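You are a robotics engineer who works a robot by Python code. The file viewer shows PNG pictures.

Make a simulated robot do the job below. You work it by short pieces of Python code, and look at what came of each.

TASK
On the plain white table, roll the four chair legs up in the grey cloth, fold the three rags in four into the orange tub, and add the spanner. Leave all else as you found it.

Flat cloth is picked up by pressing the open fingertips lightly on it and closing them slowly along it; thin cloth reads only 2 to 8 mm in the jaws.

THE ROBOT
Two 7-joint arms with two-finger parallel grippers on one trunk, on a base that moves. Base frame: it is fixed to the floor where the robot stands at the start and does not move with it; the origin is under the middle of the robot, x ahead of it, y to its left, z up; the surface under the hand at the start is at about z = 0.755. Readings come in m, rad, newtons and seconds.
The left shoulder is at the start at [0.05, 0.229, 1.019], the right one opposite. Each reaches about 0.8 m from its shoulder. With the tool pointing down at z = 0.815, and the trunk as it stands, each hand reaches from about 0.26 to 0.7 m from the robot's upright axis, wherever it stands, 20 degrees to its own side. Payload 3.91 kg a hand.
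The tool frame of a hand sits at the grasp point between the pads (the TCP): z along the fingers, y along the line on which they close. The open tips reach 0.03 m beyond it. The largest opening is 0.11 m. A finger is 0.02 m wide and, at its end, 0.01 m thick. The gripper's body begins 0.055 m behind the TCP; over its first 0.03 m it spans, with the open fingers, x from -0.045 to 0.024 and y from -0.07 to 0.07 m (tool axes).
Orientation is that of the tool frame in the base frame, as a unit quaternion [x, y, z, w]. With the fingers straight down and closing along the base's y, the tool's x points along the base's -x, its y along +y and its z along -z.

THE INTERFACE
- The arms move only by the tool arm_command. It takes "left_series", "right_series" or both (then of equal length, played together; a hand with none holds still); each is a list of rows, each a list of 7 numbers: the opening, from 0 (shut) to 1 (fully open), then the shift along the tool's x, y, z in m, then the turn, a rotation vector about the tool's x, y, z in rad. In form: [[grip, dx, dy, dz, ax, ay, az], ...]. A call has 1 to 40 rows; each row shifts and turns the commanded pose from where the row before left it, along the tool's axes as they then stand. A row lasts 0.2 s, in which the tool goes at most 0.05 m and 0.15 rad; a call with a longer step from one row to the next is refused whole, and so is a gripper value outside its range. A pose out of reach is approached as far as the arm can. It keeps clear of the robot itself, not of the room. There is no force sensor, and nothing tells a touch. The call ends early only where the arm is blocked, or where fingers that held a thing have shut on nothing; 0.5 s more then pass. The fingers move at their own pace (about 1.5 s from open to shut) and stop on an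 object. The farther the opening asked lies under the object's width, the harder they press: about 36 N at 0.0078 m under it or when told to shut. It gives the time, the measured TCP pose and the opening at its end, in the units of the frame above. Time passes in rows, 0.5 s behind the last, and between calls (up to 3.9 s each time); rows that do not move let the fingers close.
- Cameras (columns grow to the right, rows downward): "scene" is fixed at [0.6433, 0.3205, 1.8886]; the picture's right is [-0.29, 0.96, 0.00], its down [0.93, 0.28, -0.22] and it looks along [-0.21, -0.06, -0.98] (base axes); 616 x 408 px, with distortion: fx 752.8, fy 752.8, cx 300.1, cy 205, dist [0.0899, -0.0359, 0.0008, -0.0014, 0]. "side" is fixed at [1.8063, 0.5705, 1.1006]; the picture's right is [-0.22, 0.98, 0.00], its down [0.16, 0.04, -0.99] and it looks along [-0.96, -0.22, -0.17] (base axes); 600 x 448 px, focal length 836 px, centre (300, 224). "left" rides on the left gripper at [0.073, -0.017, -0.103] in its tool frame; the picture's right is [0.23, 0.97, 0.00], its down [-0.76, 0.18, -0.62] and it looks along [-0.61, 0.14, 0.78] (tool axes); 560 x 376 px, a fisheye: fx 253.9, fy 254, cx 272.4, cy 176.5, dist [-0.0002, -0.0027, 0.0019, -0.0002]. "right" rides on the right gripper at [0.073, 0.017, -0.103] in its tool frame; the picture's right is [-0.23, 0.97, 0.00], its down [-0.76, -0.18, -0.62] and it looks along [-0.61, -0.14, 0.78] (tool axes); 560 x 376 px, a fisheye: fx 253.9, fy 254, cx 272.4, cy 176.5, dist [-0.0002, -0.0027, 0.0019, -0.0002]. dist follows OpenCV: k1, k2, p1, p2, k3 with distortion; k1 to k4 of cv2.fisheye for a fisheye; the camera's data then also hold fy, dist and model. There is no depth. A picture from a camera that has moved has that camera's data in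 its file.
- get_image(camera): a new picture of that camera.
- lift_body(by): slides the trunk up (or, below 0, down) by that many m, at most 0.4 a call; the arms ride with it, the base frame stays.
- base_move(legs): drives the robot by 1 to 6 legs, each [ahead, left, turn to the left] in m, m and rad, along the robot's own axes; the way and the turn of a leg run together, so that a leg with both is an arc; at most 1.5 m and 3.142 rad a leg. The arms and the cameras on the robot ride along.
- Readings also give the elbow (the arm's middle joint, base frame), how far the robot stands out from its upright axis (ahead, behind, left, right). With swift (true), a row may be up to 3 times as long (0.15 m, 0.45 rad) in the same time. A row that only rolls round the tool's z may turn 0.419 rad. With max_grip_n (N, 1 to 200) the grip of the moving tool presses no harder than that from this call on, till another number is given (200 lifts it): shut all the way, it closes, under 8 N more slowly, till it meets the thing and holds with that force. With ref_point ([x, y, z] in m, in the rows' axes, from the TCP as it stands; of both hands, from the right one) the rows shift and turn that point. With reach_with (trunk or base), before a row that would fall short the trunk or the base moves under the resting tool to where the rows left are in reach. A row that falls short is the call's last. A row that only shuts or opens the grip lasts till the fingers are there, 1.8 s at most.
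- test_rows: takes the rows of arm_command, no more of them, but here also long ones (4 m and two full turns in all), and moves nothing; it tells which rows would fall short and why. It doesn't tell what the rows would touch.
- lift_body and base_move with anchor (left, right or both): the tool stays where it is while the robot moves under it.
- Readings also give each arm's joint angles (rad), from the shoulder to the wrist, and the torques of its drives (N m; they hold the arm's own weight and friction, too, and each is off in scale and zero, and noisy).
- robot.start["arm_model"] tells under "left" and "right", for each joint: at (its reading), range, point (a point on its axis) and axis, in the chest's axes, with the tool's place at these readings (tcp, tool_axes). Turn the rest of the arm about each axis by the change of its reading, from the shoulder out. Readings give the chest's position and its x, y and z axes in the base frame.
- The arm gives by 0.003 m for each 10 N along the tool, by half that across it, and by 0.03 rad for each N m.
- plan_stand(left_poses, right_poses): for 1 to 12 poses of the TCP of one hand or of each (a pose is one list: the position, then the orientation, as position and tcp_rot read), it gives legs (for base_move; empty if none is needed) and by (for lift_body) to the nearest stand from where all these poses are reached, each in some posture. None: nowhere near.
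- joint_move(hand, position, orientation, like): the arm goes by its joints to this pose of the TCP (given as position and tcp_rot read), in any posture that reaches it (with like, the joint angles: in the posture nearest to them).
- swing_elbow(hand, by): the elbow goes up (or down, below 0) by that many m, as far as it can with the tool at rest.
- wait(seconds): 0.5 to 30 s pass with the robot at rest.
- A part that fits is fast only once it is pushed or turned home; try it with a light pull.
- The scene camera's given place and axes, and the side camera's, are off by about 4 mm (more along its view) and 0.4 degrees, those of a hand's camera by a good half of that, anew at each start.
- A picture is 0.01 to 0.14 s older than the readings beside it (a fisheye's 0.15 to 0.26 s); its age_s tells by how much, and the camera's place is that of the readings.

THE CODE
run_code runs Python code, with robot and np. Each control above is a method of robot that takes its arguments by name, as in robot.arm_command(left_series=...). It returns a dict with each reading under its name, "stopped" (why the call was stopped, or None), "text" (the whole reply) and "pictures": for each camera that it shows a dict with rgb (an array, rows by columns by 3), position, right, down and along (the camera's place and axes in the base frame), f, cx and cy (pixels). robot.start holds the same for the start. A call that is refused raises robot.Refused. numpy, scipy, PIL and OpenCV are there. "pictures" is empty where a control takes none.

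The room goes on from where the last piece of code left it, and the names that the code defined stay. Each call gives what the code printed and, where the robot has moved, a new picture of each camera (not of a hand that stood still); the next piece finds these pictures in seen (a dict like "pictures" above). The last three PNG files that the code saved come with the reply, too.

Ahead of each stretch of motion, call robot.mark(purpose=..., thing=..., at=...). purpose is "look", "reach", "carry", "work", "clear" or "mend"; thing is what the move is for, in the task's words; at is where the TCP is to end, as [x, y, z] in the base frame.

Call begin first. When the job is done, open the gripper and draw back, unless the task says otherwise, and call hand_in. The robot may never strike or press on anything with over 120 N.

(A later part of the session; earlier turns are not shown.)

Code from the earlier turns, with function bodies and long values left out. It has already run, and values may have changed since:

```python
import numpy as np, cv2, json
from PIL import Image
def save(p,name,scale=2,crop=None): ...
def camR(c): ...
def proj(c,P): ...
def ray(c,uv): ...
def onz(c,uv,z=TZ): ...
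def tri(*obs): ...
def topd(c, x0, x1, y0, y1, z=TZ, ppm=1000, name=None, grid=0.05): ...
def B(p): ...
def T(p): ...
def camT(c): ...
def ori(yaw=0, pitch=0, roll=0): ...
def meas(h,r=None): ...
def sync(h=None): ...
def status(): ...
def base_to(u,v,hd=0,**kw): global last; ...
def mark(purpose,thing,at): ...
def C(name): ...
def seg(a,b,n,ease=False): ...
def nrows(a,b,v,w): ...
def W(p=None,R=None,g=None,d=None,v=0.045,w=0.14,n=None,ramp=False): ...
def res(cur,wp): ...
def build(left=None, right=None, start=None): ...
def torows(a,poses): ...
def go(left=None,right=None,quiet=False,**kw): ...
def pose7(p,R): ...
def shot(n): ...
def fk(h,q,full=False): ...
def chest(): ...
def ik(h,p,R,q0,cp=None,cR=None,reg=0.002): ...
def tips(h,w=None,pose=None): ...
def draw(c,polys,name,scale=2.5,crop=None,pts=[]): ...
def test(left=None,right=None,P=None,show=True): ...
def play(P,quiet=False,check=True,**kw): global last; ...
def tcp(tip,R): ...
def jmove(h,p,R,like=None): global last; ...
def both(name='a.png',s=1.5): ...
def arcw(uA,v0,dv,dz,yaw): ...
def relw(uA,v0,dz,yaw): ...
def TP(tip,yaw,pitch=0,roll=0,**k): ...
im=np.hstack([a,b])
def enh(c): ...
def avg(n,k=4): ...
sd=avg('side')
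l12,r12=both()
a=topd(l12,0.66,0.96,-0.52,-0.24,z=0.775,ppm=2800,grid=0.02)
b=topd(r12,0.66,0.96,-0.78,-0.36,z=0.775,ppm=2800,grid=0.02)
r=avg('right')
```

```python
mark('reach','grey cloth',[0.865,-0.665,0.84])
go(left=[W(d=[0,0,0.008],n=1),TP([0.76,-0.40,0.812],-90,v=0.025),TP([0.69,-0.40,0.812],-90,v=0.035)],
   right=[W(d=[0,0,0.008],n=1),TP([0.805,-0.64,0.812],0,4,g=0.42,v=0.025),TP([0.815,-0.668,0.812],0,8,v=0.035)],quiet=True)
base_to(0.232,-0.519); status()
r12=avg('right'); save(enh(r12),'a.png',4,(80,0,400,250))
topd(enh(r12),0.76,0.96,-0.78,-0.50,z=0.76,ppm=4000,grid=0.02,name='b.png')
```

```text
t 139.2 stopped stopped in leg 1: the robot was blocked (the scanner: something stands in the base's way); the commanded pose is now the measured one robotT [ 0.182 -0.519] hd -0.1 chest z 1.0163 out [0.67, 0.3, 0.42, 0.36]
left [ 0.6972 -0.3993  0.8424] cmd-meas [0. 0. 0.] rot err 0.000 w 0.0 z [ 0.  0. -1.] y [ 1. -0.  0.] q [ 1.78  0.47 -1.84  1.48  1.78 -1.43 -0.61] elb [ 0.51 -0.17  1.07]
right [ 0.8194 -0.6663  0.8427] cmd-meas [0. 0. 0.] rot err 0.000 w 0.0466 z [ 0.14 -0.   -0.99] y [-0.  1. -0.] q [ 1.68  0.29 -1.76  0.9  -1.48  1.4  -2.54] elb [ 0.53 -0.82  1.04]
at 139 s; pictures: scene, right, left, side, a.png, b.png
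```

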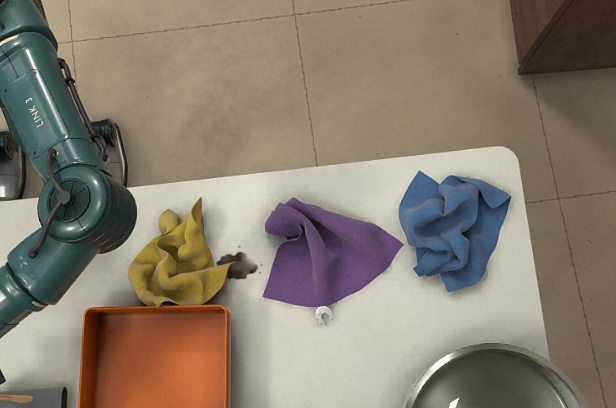

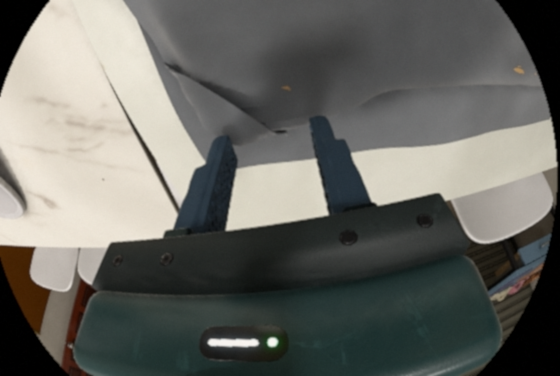

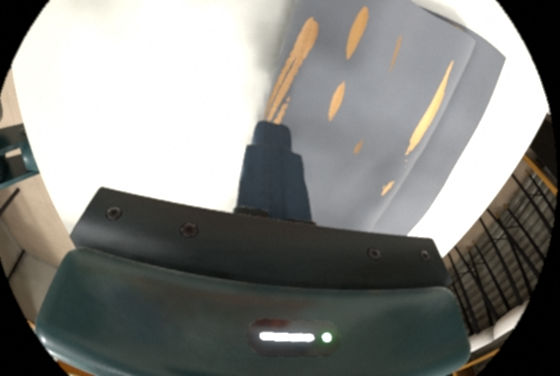

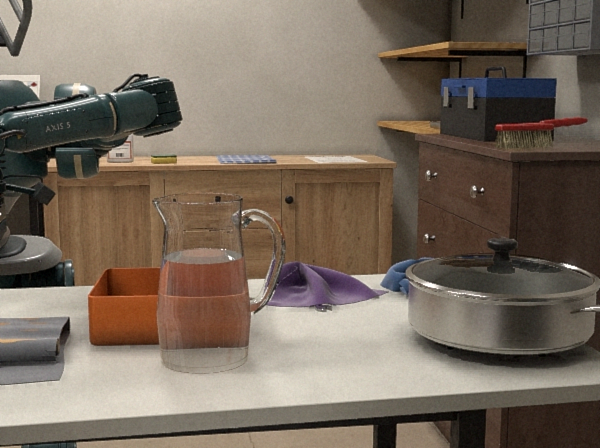

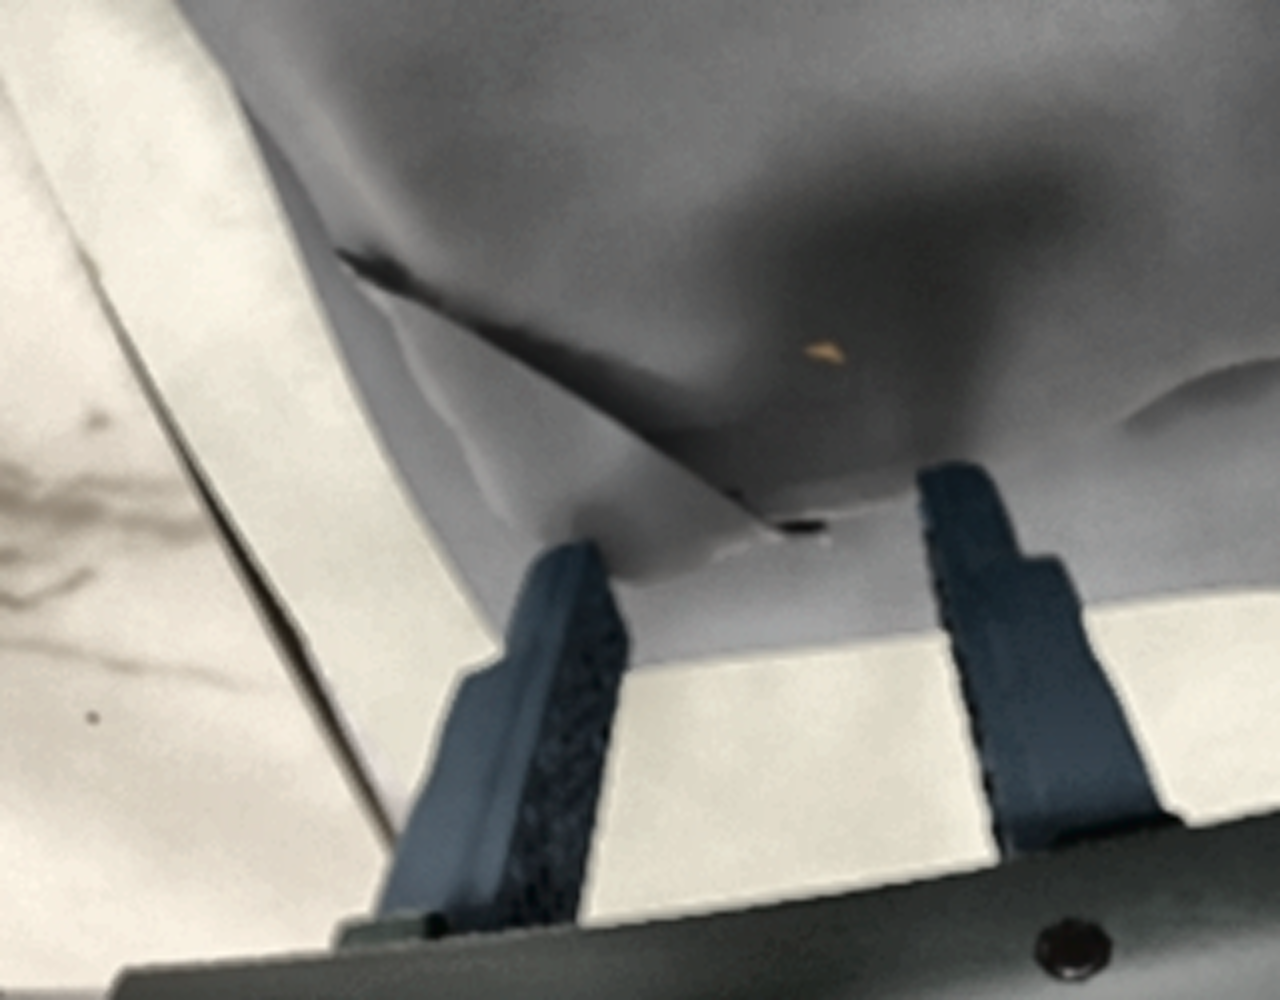

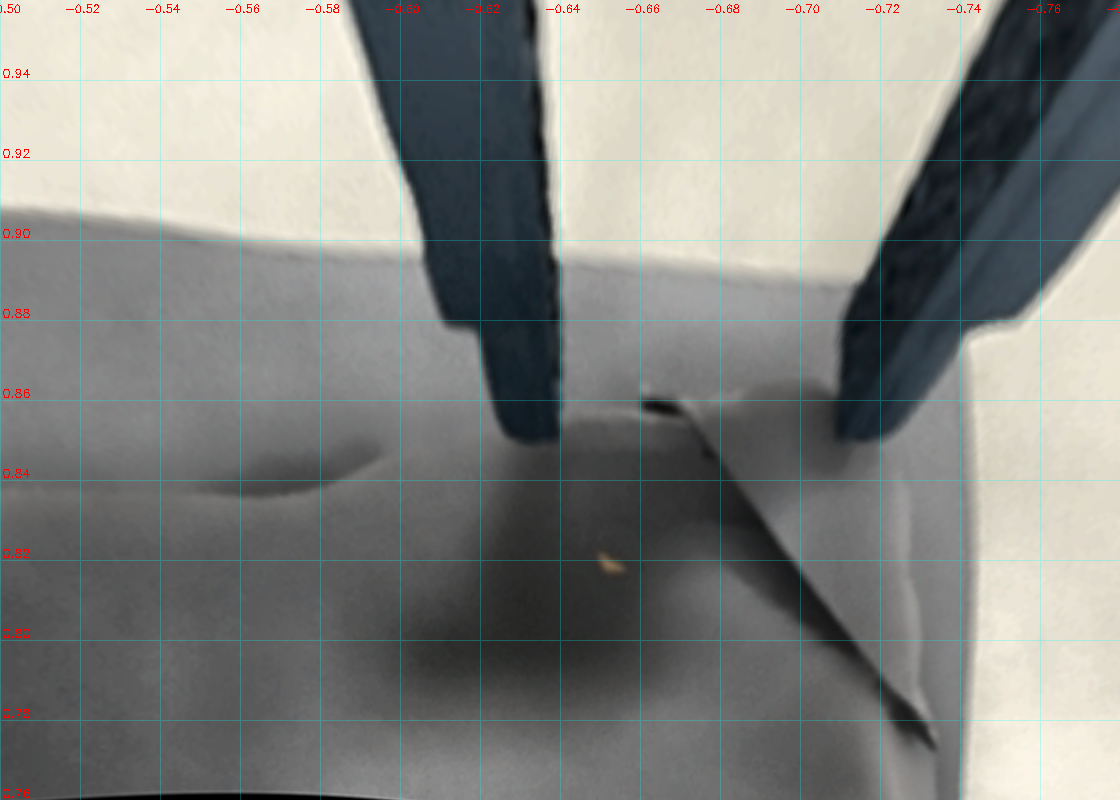

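```python
mark('mend','grey cloth',[0.805,-0.40,0.792])
wl=[TP([0.80,-0.40,0.815],-90,8,v=0.035),TP([0.856,-0.40,0.805],-90,13,v=0.03),TP([0.856,-0.40,0.768],-90,13,v=0.015),TP([0.84,-0.40,0.766],-90,10,v=0.01),TP([0.814,-0.40,0.765],-90,6,v=0.007),W(n=1)]
wr=[TP([0.85,-0.64,0.812],0,13),TP([0.874,-0.63,0.803],0,17),TP([0.874,-0.63,0.766],0,17),TP([0.838,-0.63,0.764],0,10,v=0.012),TP([0.812,-0.63,0.763],0,6,v=0.007),W(n=1)]
go(left=wl,right=wr)
l12,r12=both(); save(shot('side'),'b.png',7,(0,270,130,400))
a=topd(l12,0.66,0.96,-0.52,-0.24,z=0.78,ppm=2800,grid=0.02); b=topd(r12,0.66,0.96,-0.78,-0.36,z=0.78,ppm=2800,grid=0.02)
Image.fromarray(np.hstack([a,b])).save('c.png')
```

```text
t 142.7 stopped None robotT [ 0.182 -0.519] hd -0.1 chest z 1.0179 out [0.68, 0.3, 0.34, 0.34]
left [ 0.812  -0.3995  0.7958] cmd-meas [-1.1 -0.5 -1. ] rot err 0.003 w 0.0 z [ 0.1   0.   -0.99] y [0.99 0.   0.1 ] q [ 1.62  0.22 -1.83  0.86  1.7  -1.33 -0.94] elb [ 0.54 -0.24  1.03]
right [ 0.8088 -0.63    0.7929] cmd-meas [ 0.  -0.  -0.1] rot err 0.004 w 0.0466 z [ 0.11  0.   -0.99] y [-0.  1.  0.] q [ 1.58  0.21 -1.75  0.87 -1.51  1.36 -2.48] elb [ 0.54 -0.79  1.02]
at 143 s; pictures: scene, right, left, side, a.png, b.png, c.png
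```

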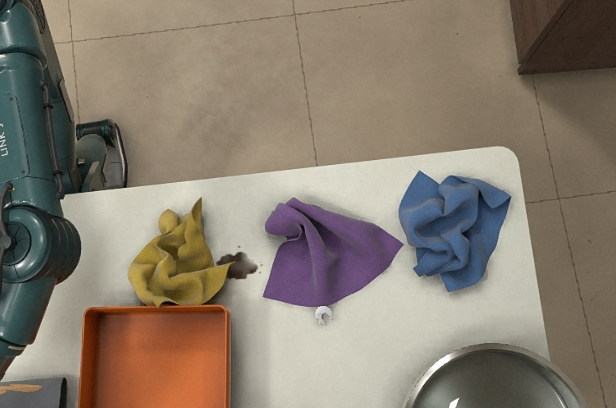

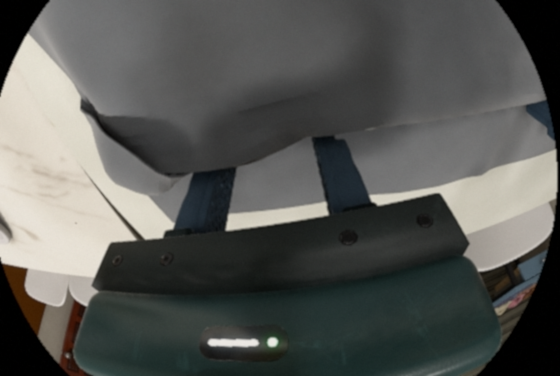

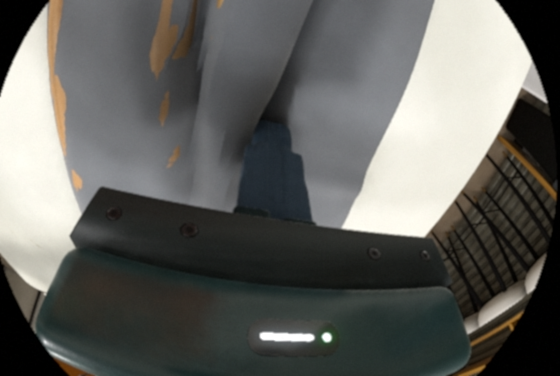

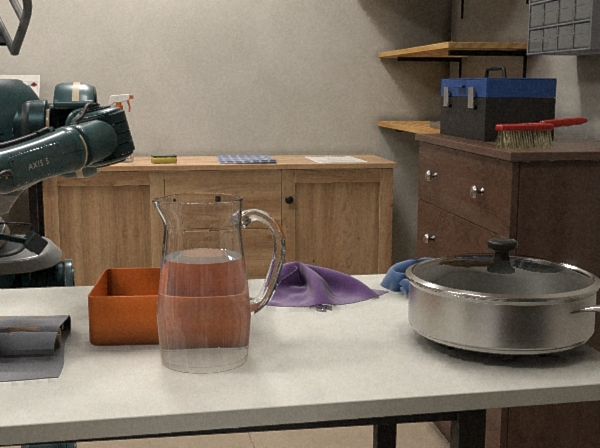

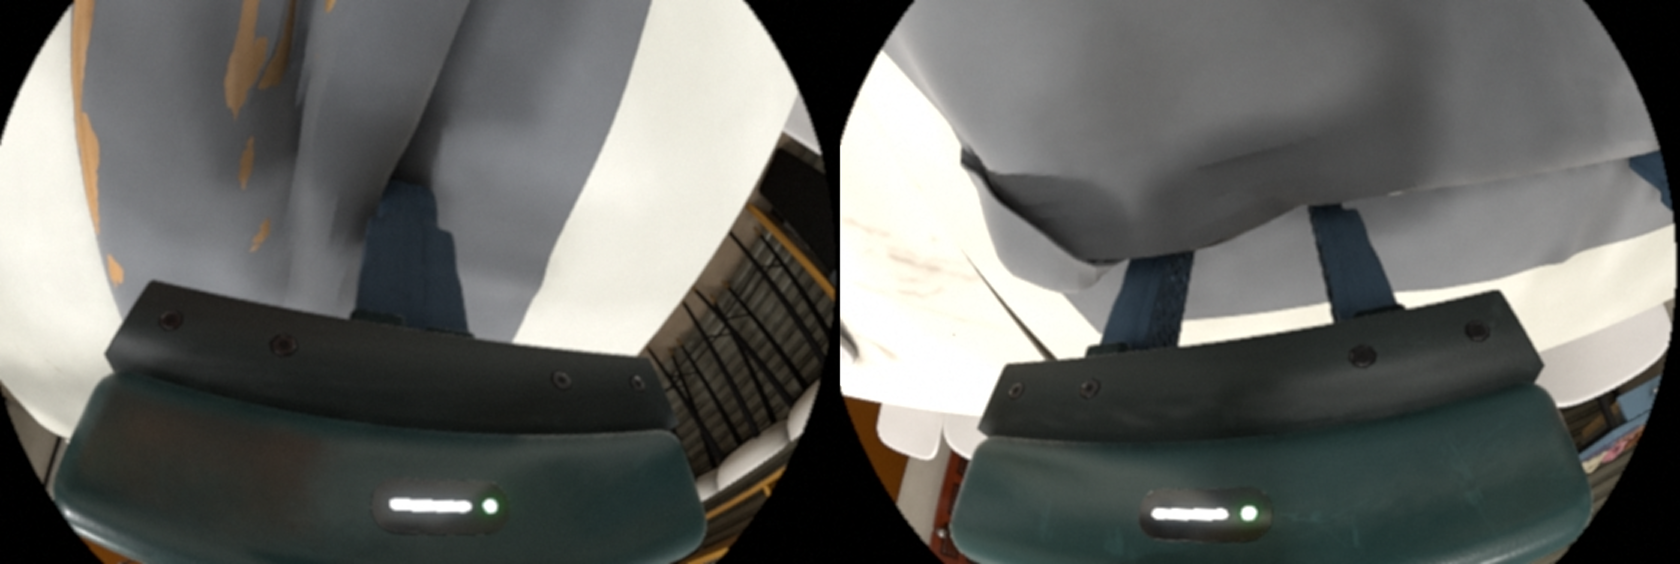

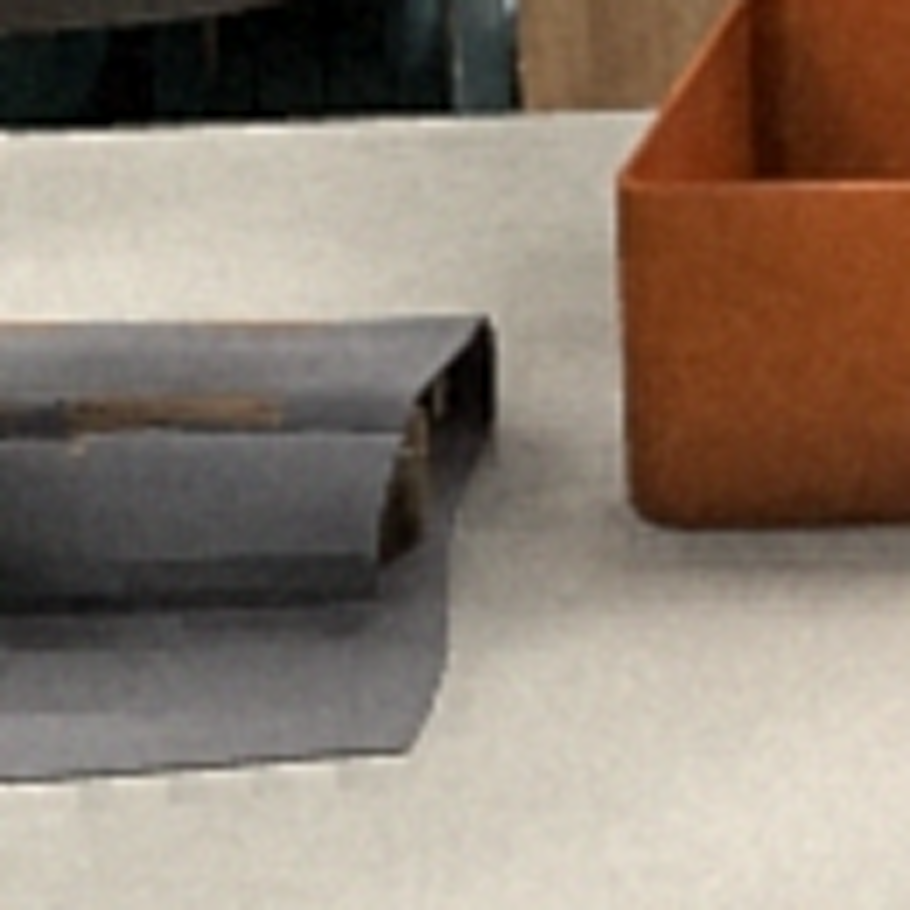

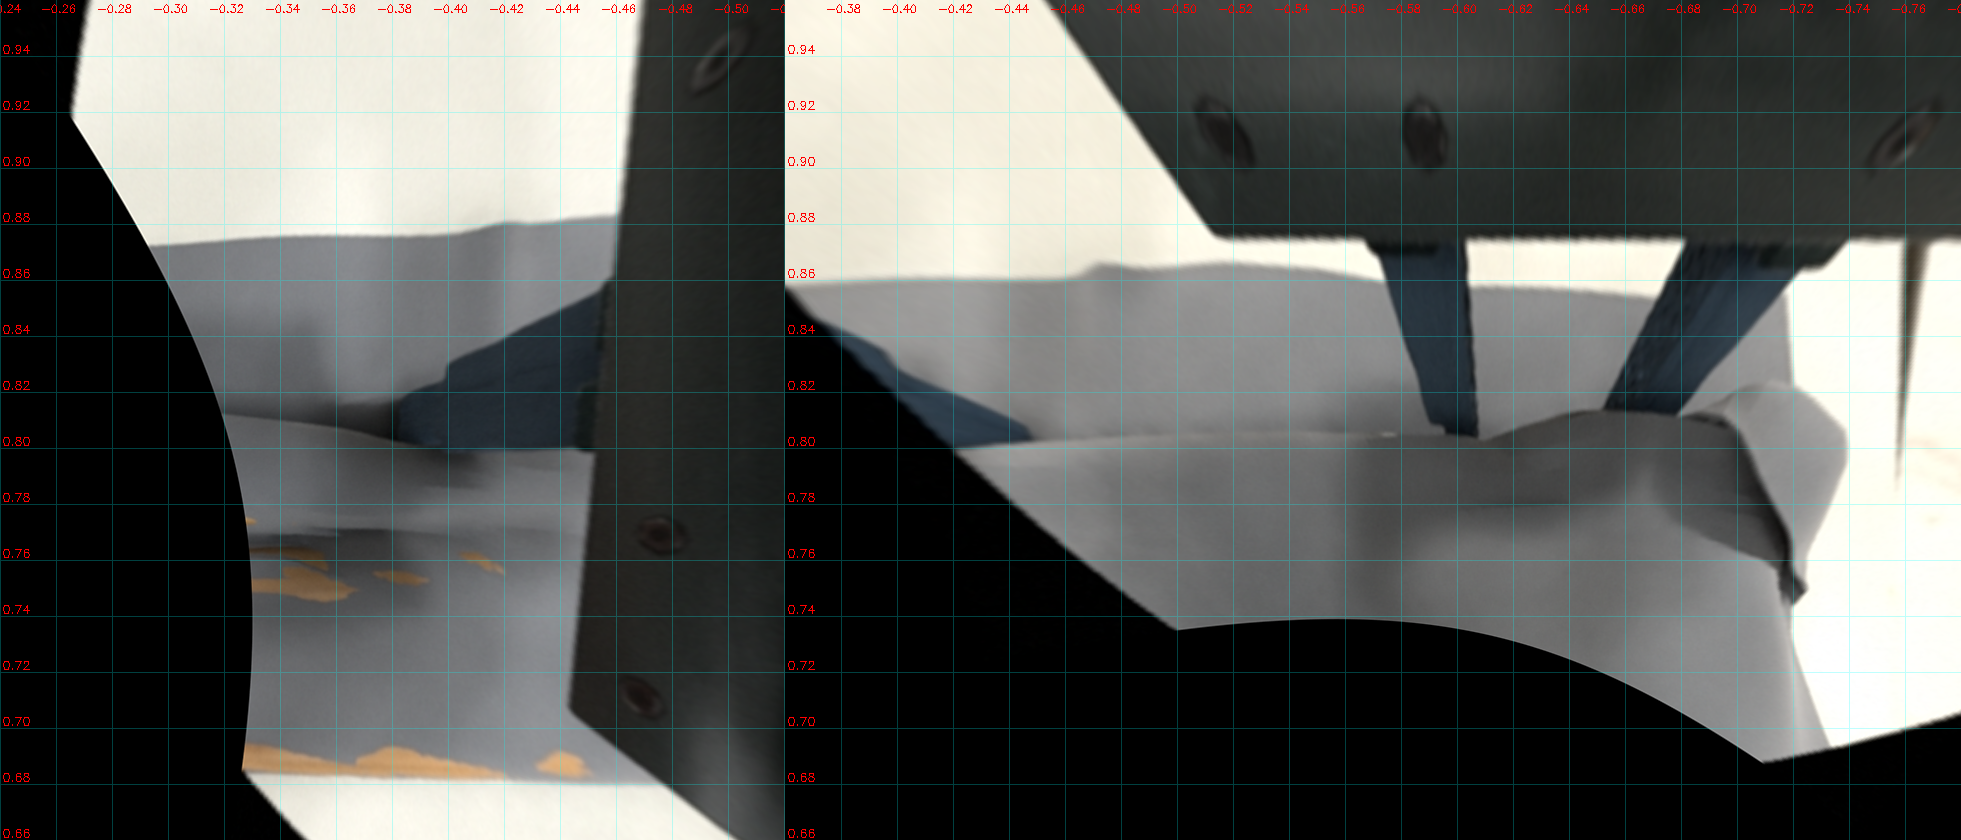

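```python
mark('mend','grey cloth',[0.725,-0.40,0.816])
def stroke(ul,ur,du,zl=0.7862,zr=0.7845,vl=-0.40,vr=-0.62,p0=0,p1=0,v=0.012):
    wl=[TP([ul,vl,zl+0.014],-90,p0,v=0.03),TP([ul,vl,zl],-90,p0,v=0.007),TP([ul+du,vl,zl],-90,p1,v=v)]
    wr=[TP([ur,vr,zr+0.014],0,p0,v=0.03),TP([ur,vr,zr],0,p0,v=0.007),TP([ur+du,vr,zr],0,p1,v=v)]
    return wl,wr
wl,wr=stroke(0.794,0.792,-0.066)
go(left=[W(d=[0.008,0,0.002],n=1),TP([0.82,-0.40,0.803],-90,5,v=0.02)]+wl,
   right=[W(d=[0.012,0,0.002],n=1),TP([0.825,-0.625,0.806],0,5,g=0.0,v=0.02)]+wr)
def look2(u0=0.58,u1=0.92,z=0.78):
    global l12,r12
    l12,r12=both('b.png'); save(shot('side'),'a.png',6,(0,270,130,400))
    a=topd(l12,u0,u1,-0.52,-0.24,z=z,ppm=2600,grid=0.02); b=topd(r12,u0,u1,-0.78,-0.36,z=z,ppm=2600,grid=0.02)
    Image.fromarray(np.hstack([a,b])).save('c.png')
look2()
```

```text
t 145.9 stopped None robotT [ 0.182 -0.519] hd -0.1 chest z 1.017 out [0.6, 0.3, 0.4, 0.39]
left [ 0.7284 -0.4006  0.8197] cmd-meas [-0.4  0.6 -3.5] rot err 0.006 w 0.0 z [ 0. -0. -1.] y [1. 0. 0.] q [ 1.71  0.41 -1.82  1.31  1.74 -1.41 -0.7 ] elb [ 0.52 -0.18  1.05]
right [ 0.7259 -0.6197  0.8176] cmd-meas [ 0.1 -0.3 -3.1] rot err 0.006 w 0.0 z [ 0.01 -0.   -1.  ] y [-0.  1. -0.] q [ 1.66  0.37 -1.75  1.3  -1.45  1.45 -2.23] elb [ 0.53 -0.84  1.04]
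at 146 s; pictures: scene, right, left, side, b.png, a.png, c.png
```

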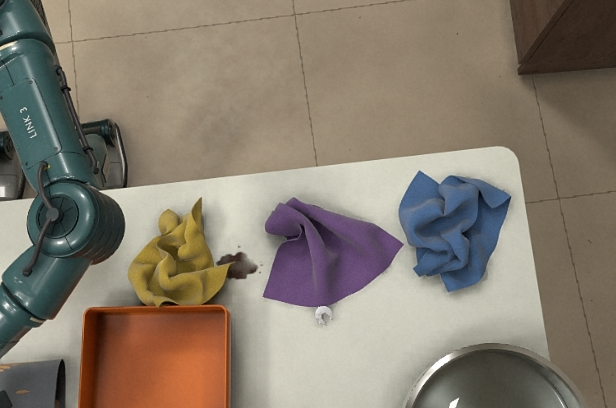

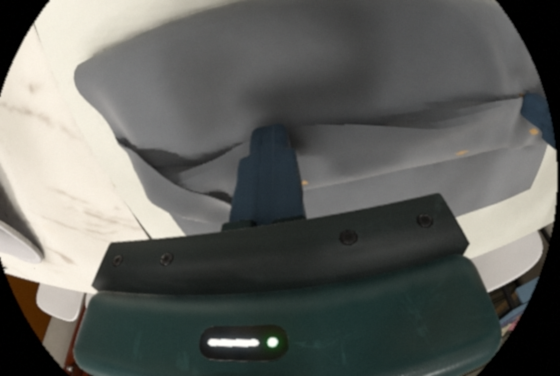

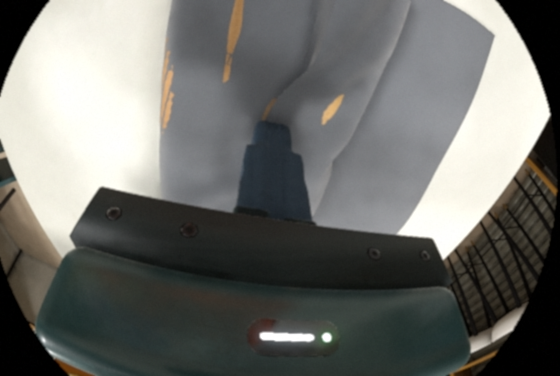

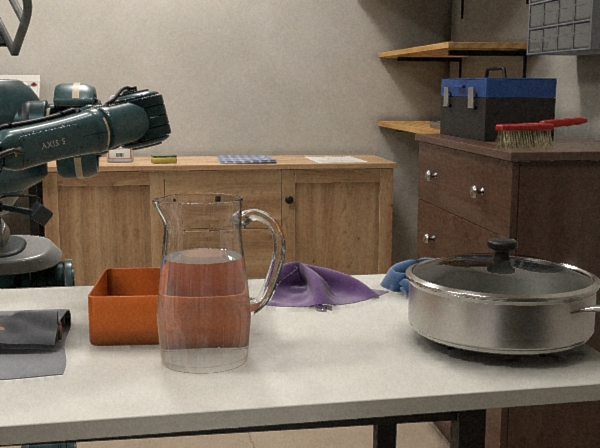

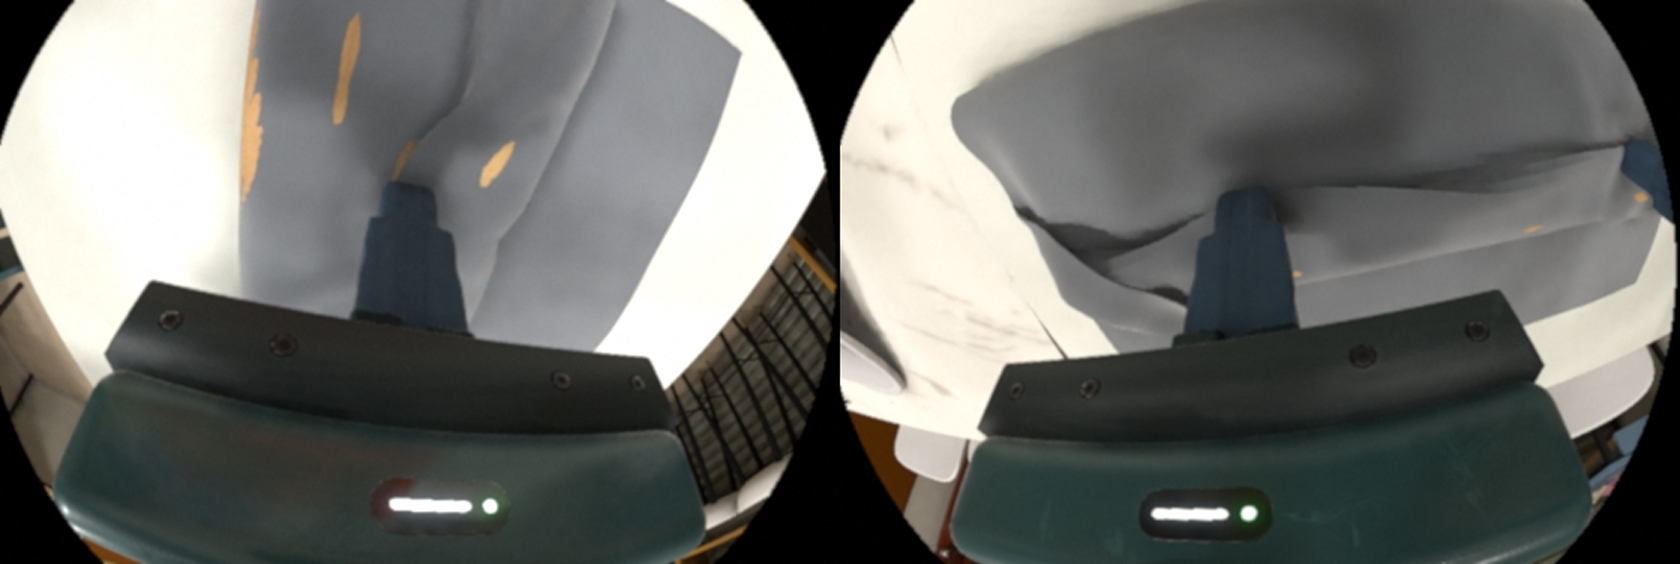

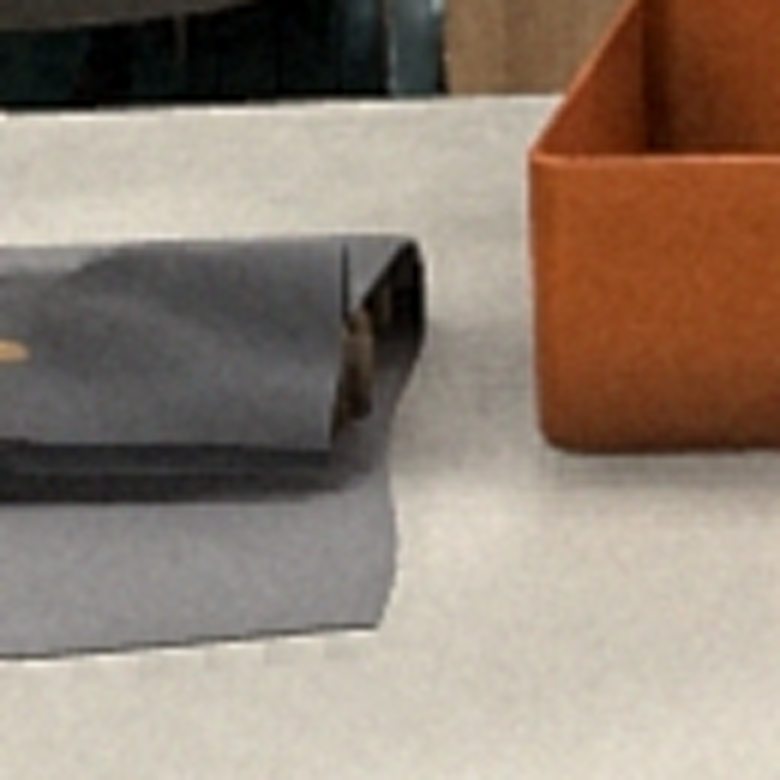

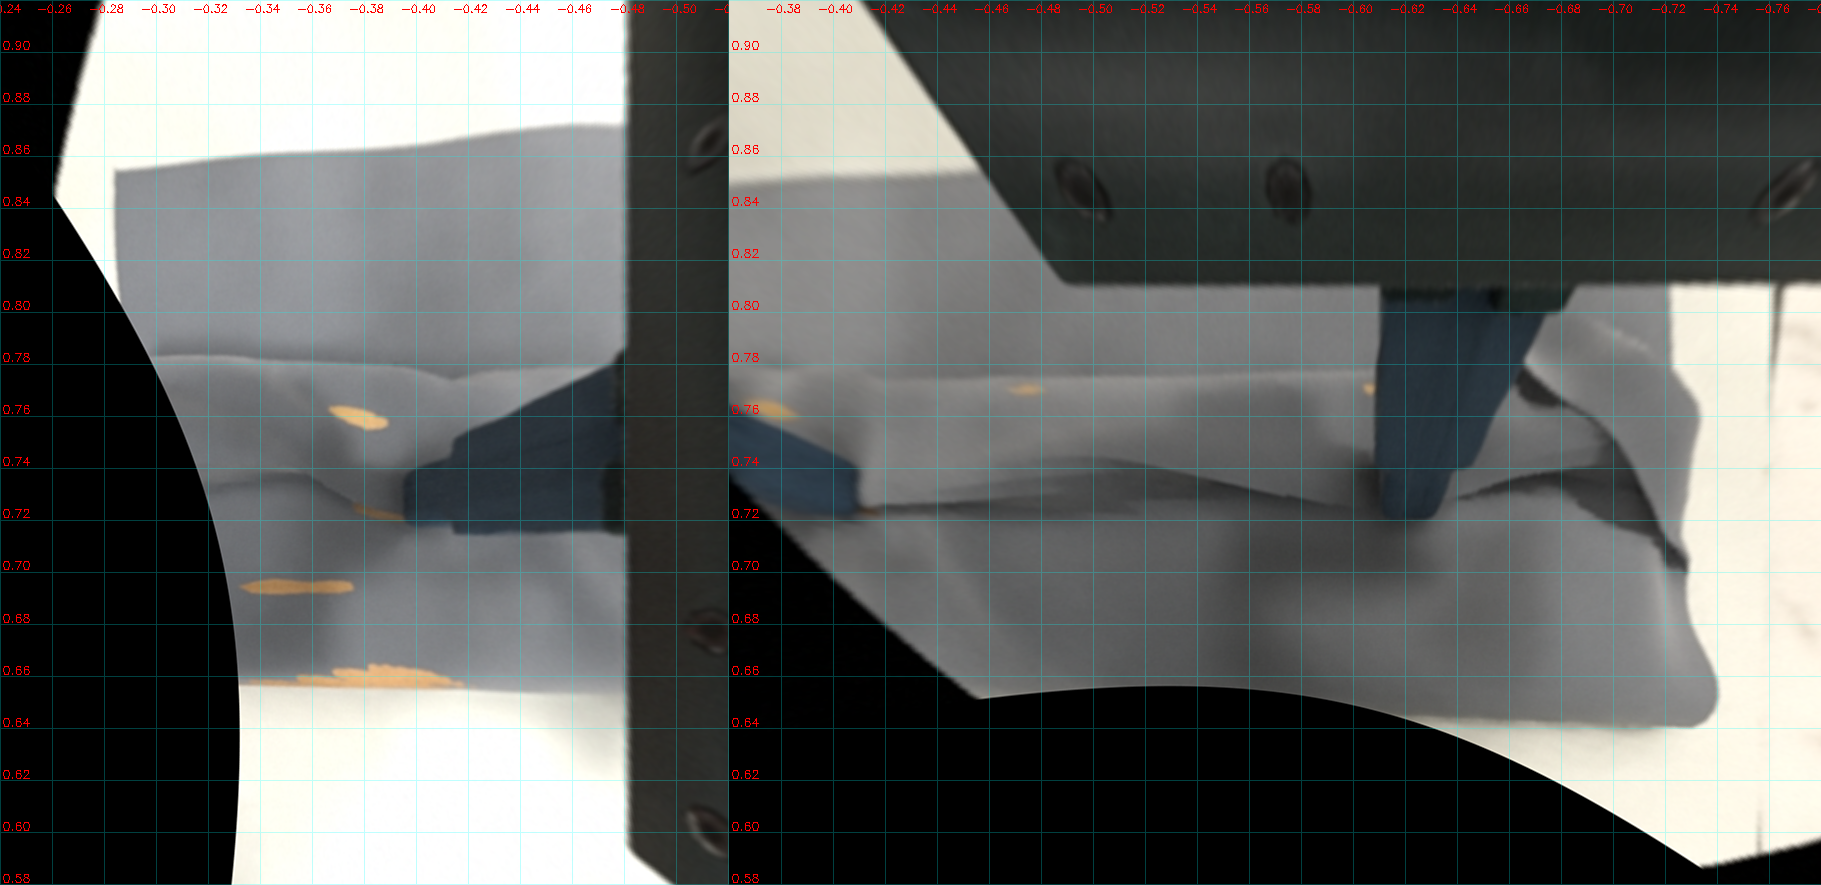

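```python
mark('mend','grey cloth',[0.805,-0.40,0.788])
wl=[W(d=[0,0,0.012],n=1),TP([0.785,-0.395,0.81],-90,-2,g=0.18,v=0.03),TP([0.803,-0.395,0.80],-90,-4,v=0.02),TP([0.803,-0.395,0.766],-90,-4,v=0.014),TP([0.803,-0.395,0.758],-90,-4,v=0.005),W(n=1)]
wr=[W(d=[0,0,0.012],n=1),TP([0.785,-0.63,0.815],-75,-2,g=0.18,w=0.145),TP([0.803,-0.63,0.80],-90,-4,v=0.02),TP([0.803,-0.63,0.764],-90,-4,v=0.014),TP([0.803,-0.63,0.756],-90,-4,v=0.005),W(n=1)]
go(left=wl,right=wr)
look2()
```

```text
t 150.0 stopped None robotT [ 0.182 -0.519] hd -0.1 chest z 1.0172 out [0.68, 0.3, 0.3, 0.3]
left [ 0.8057 -0.3951  0.7931] cmd-meas [-0.6  0.1 -5.2] rot err 0.007 w 0.0198 z [-0.06  0.   -1.  ] y [ 1.    0.   -0.06] q [ 1.56  0.09 -1.76  0.56  1.75 -1.52 -1.11] elb [ 0.54 -0.28  1.01]
right [ 0.8043 -0.6299  0.7877] cmd-meas [ 0.8 -0.1 -1.8] rot err 0.003 w 0.02 z [-0.07  0.   -1.  ] y [ 1.   -0.   -0.07] q [ 1.55  0.05 -1.78  0.52 -1.37  1.52 -1.11] elb [ 0.54 -0.75  1.01]
at 150 s; pictures: scene, right, left, side, b.png, a.png, c.png
```

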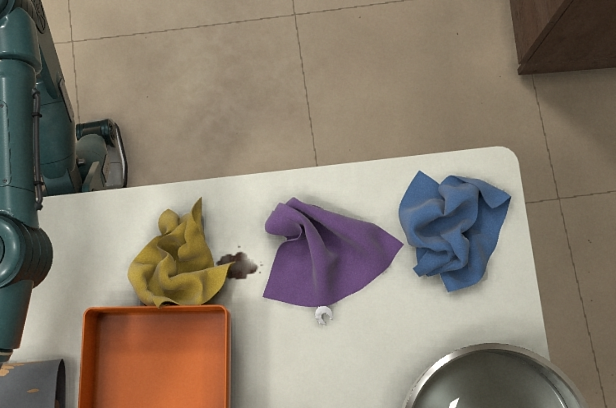

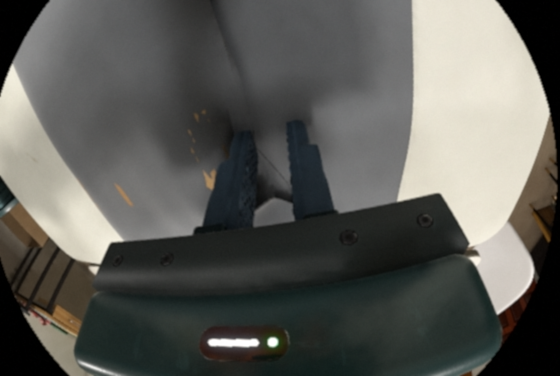

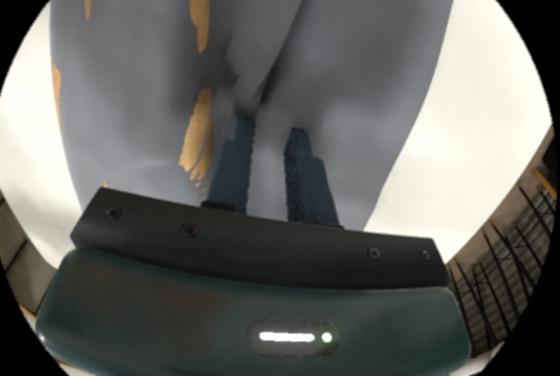

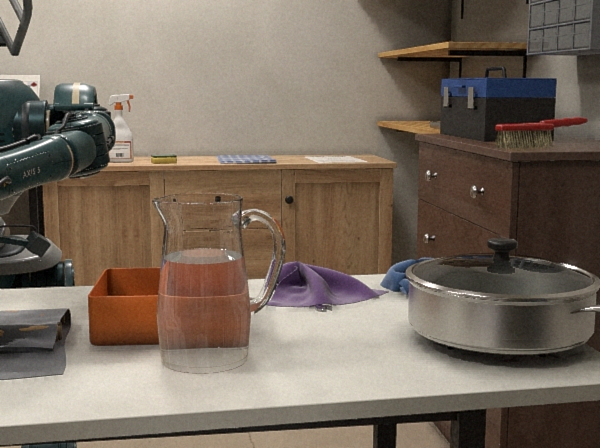

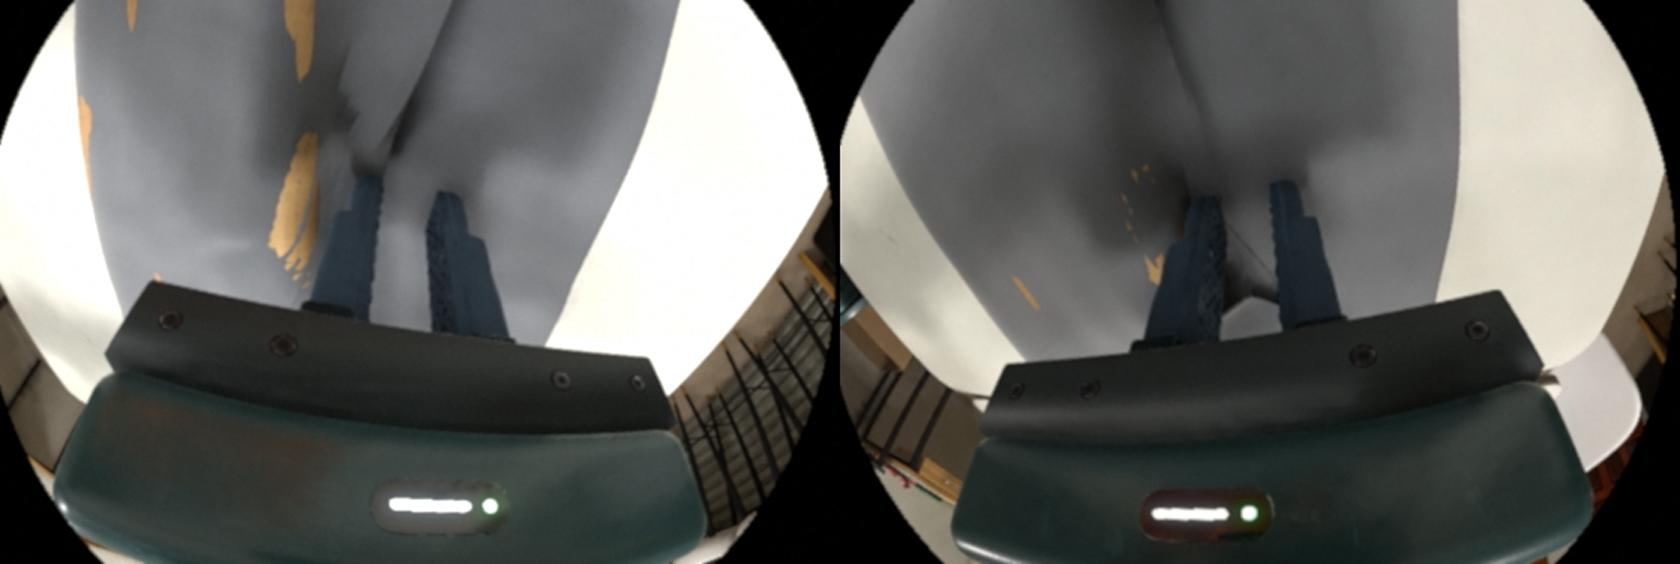

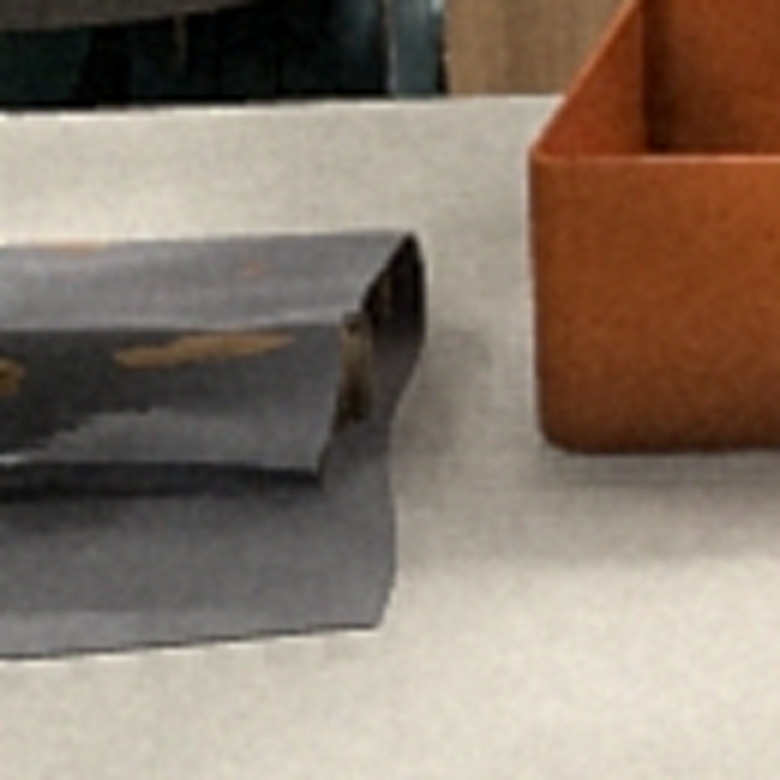

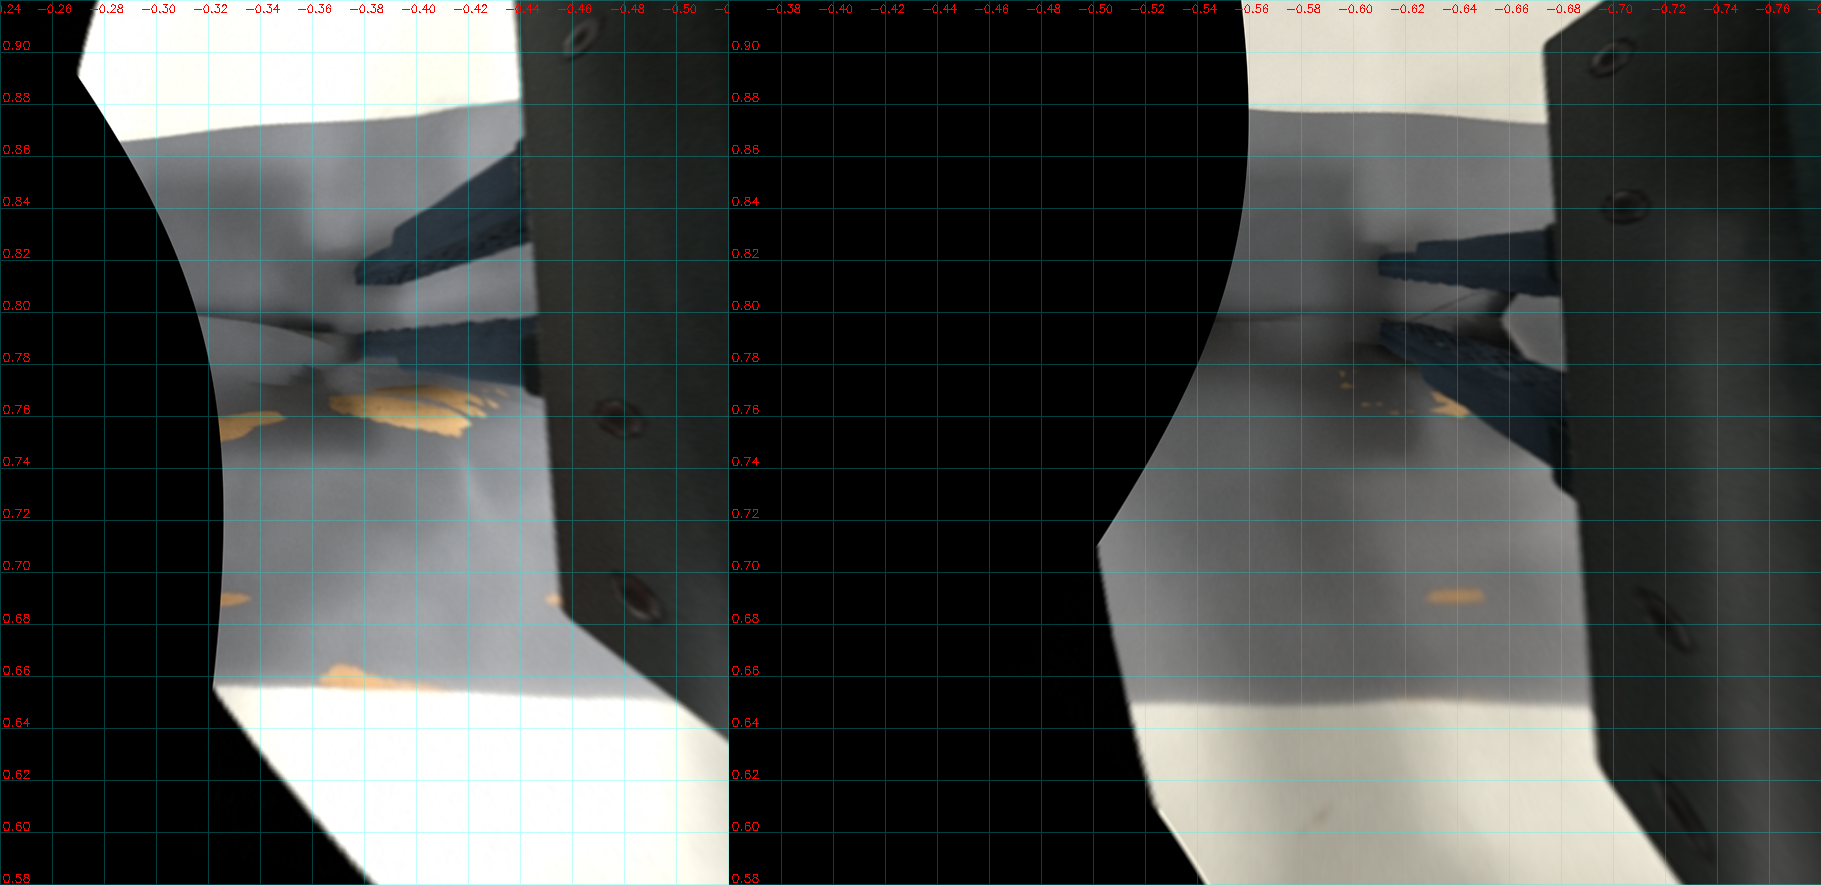

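```python
mark('mend','grey cloth',[0.70,-0.40,0.816])
def stroke(ul,ur,du,zl=0.7865,zr=0.7848,vl=-0.40,vr=-0.62,p0=0,p1=0,v=0.012,yr=-90):
    wl=[TP([ul,vl,zl+0.014],-90,p0,v=0.03),TP([ul,vl,zl],-90,p0,v=0.007),TP([ul+du,vl,zl],-90,p1,v=v)]
    wr=[TP([ur,vr,zr+0.014],yr,p0,v=0.03),TP([ur,vr,zr],yr,p0,v=0.007),TP([ur+du,vr,zr],yr,p1,v=v)]
    return wl,wr
wl,wr=stroke(0.768,0.77,-0.066,vr=-0.63)
go(left=[W(d=[0.002,0,0.008],n=1),TP([0.80,-0.397,0.803],-90,0,v=0.02,g=0.0)]+wl,
   right=[W(d=[0.002,0,0.008],n=1),TP([0.80,-0.63,0.803],-90,0,g=0.0,v=0.02)]+wr)
look2()
```

```text
t 153.1 stopped None robotT [ 0.182 -0.519] hd -0.1 chest z 1.0163 out [0.58, 0.3, 0.42, 0.41]
left [ 0.7021 -0.3997  0.8182] cmd-meas [-0.1 -0.3 -1.7] rot err 0.006 w 0.0 z [ 0.  0. -1.] y [1.   0.01 0.  ] q [ 1.74  0.46 -1.85  1.45  1.75 -1.39 -0.61] elb [ 0.52 -0.17  1.06]
right [ 0.7033 -0.6297  0.8158] cmd-meas [ 0.7 -0.3 -1. ] rot err 0.002 w 0.0 z [-0.  0. -1.] y [ 1. -0. -0.] q [ 1.72  0.44 -1.83  1.43 -1.41  1.4  -0.61] elb [ 0.52 -0.86  1.05]
at 153 s; pictures: scene, right, left, side, b.png, a.png, c.png
```

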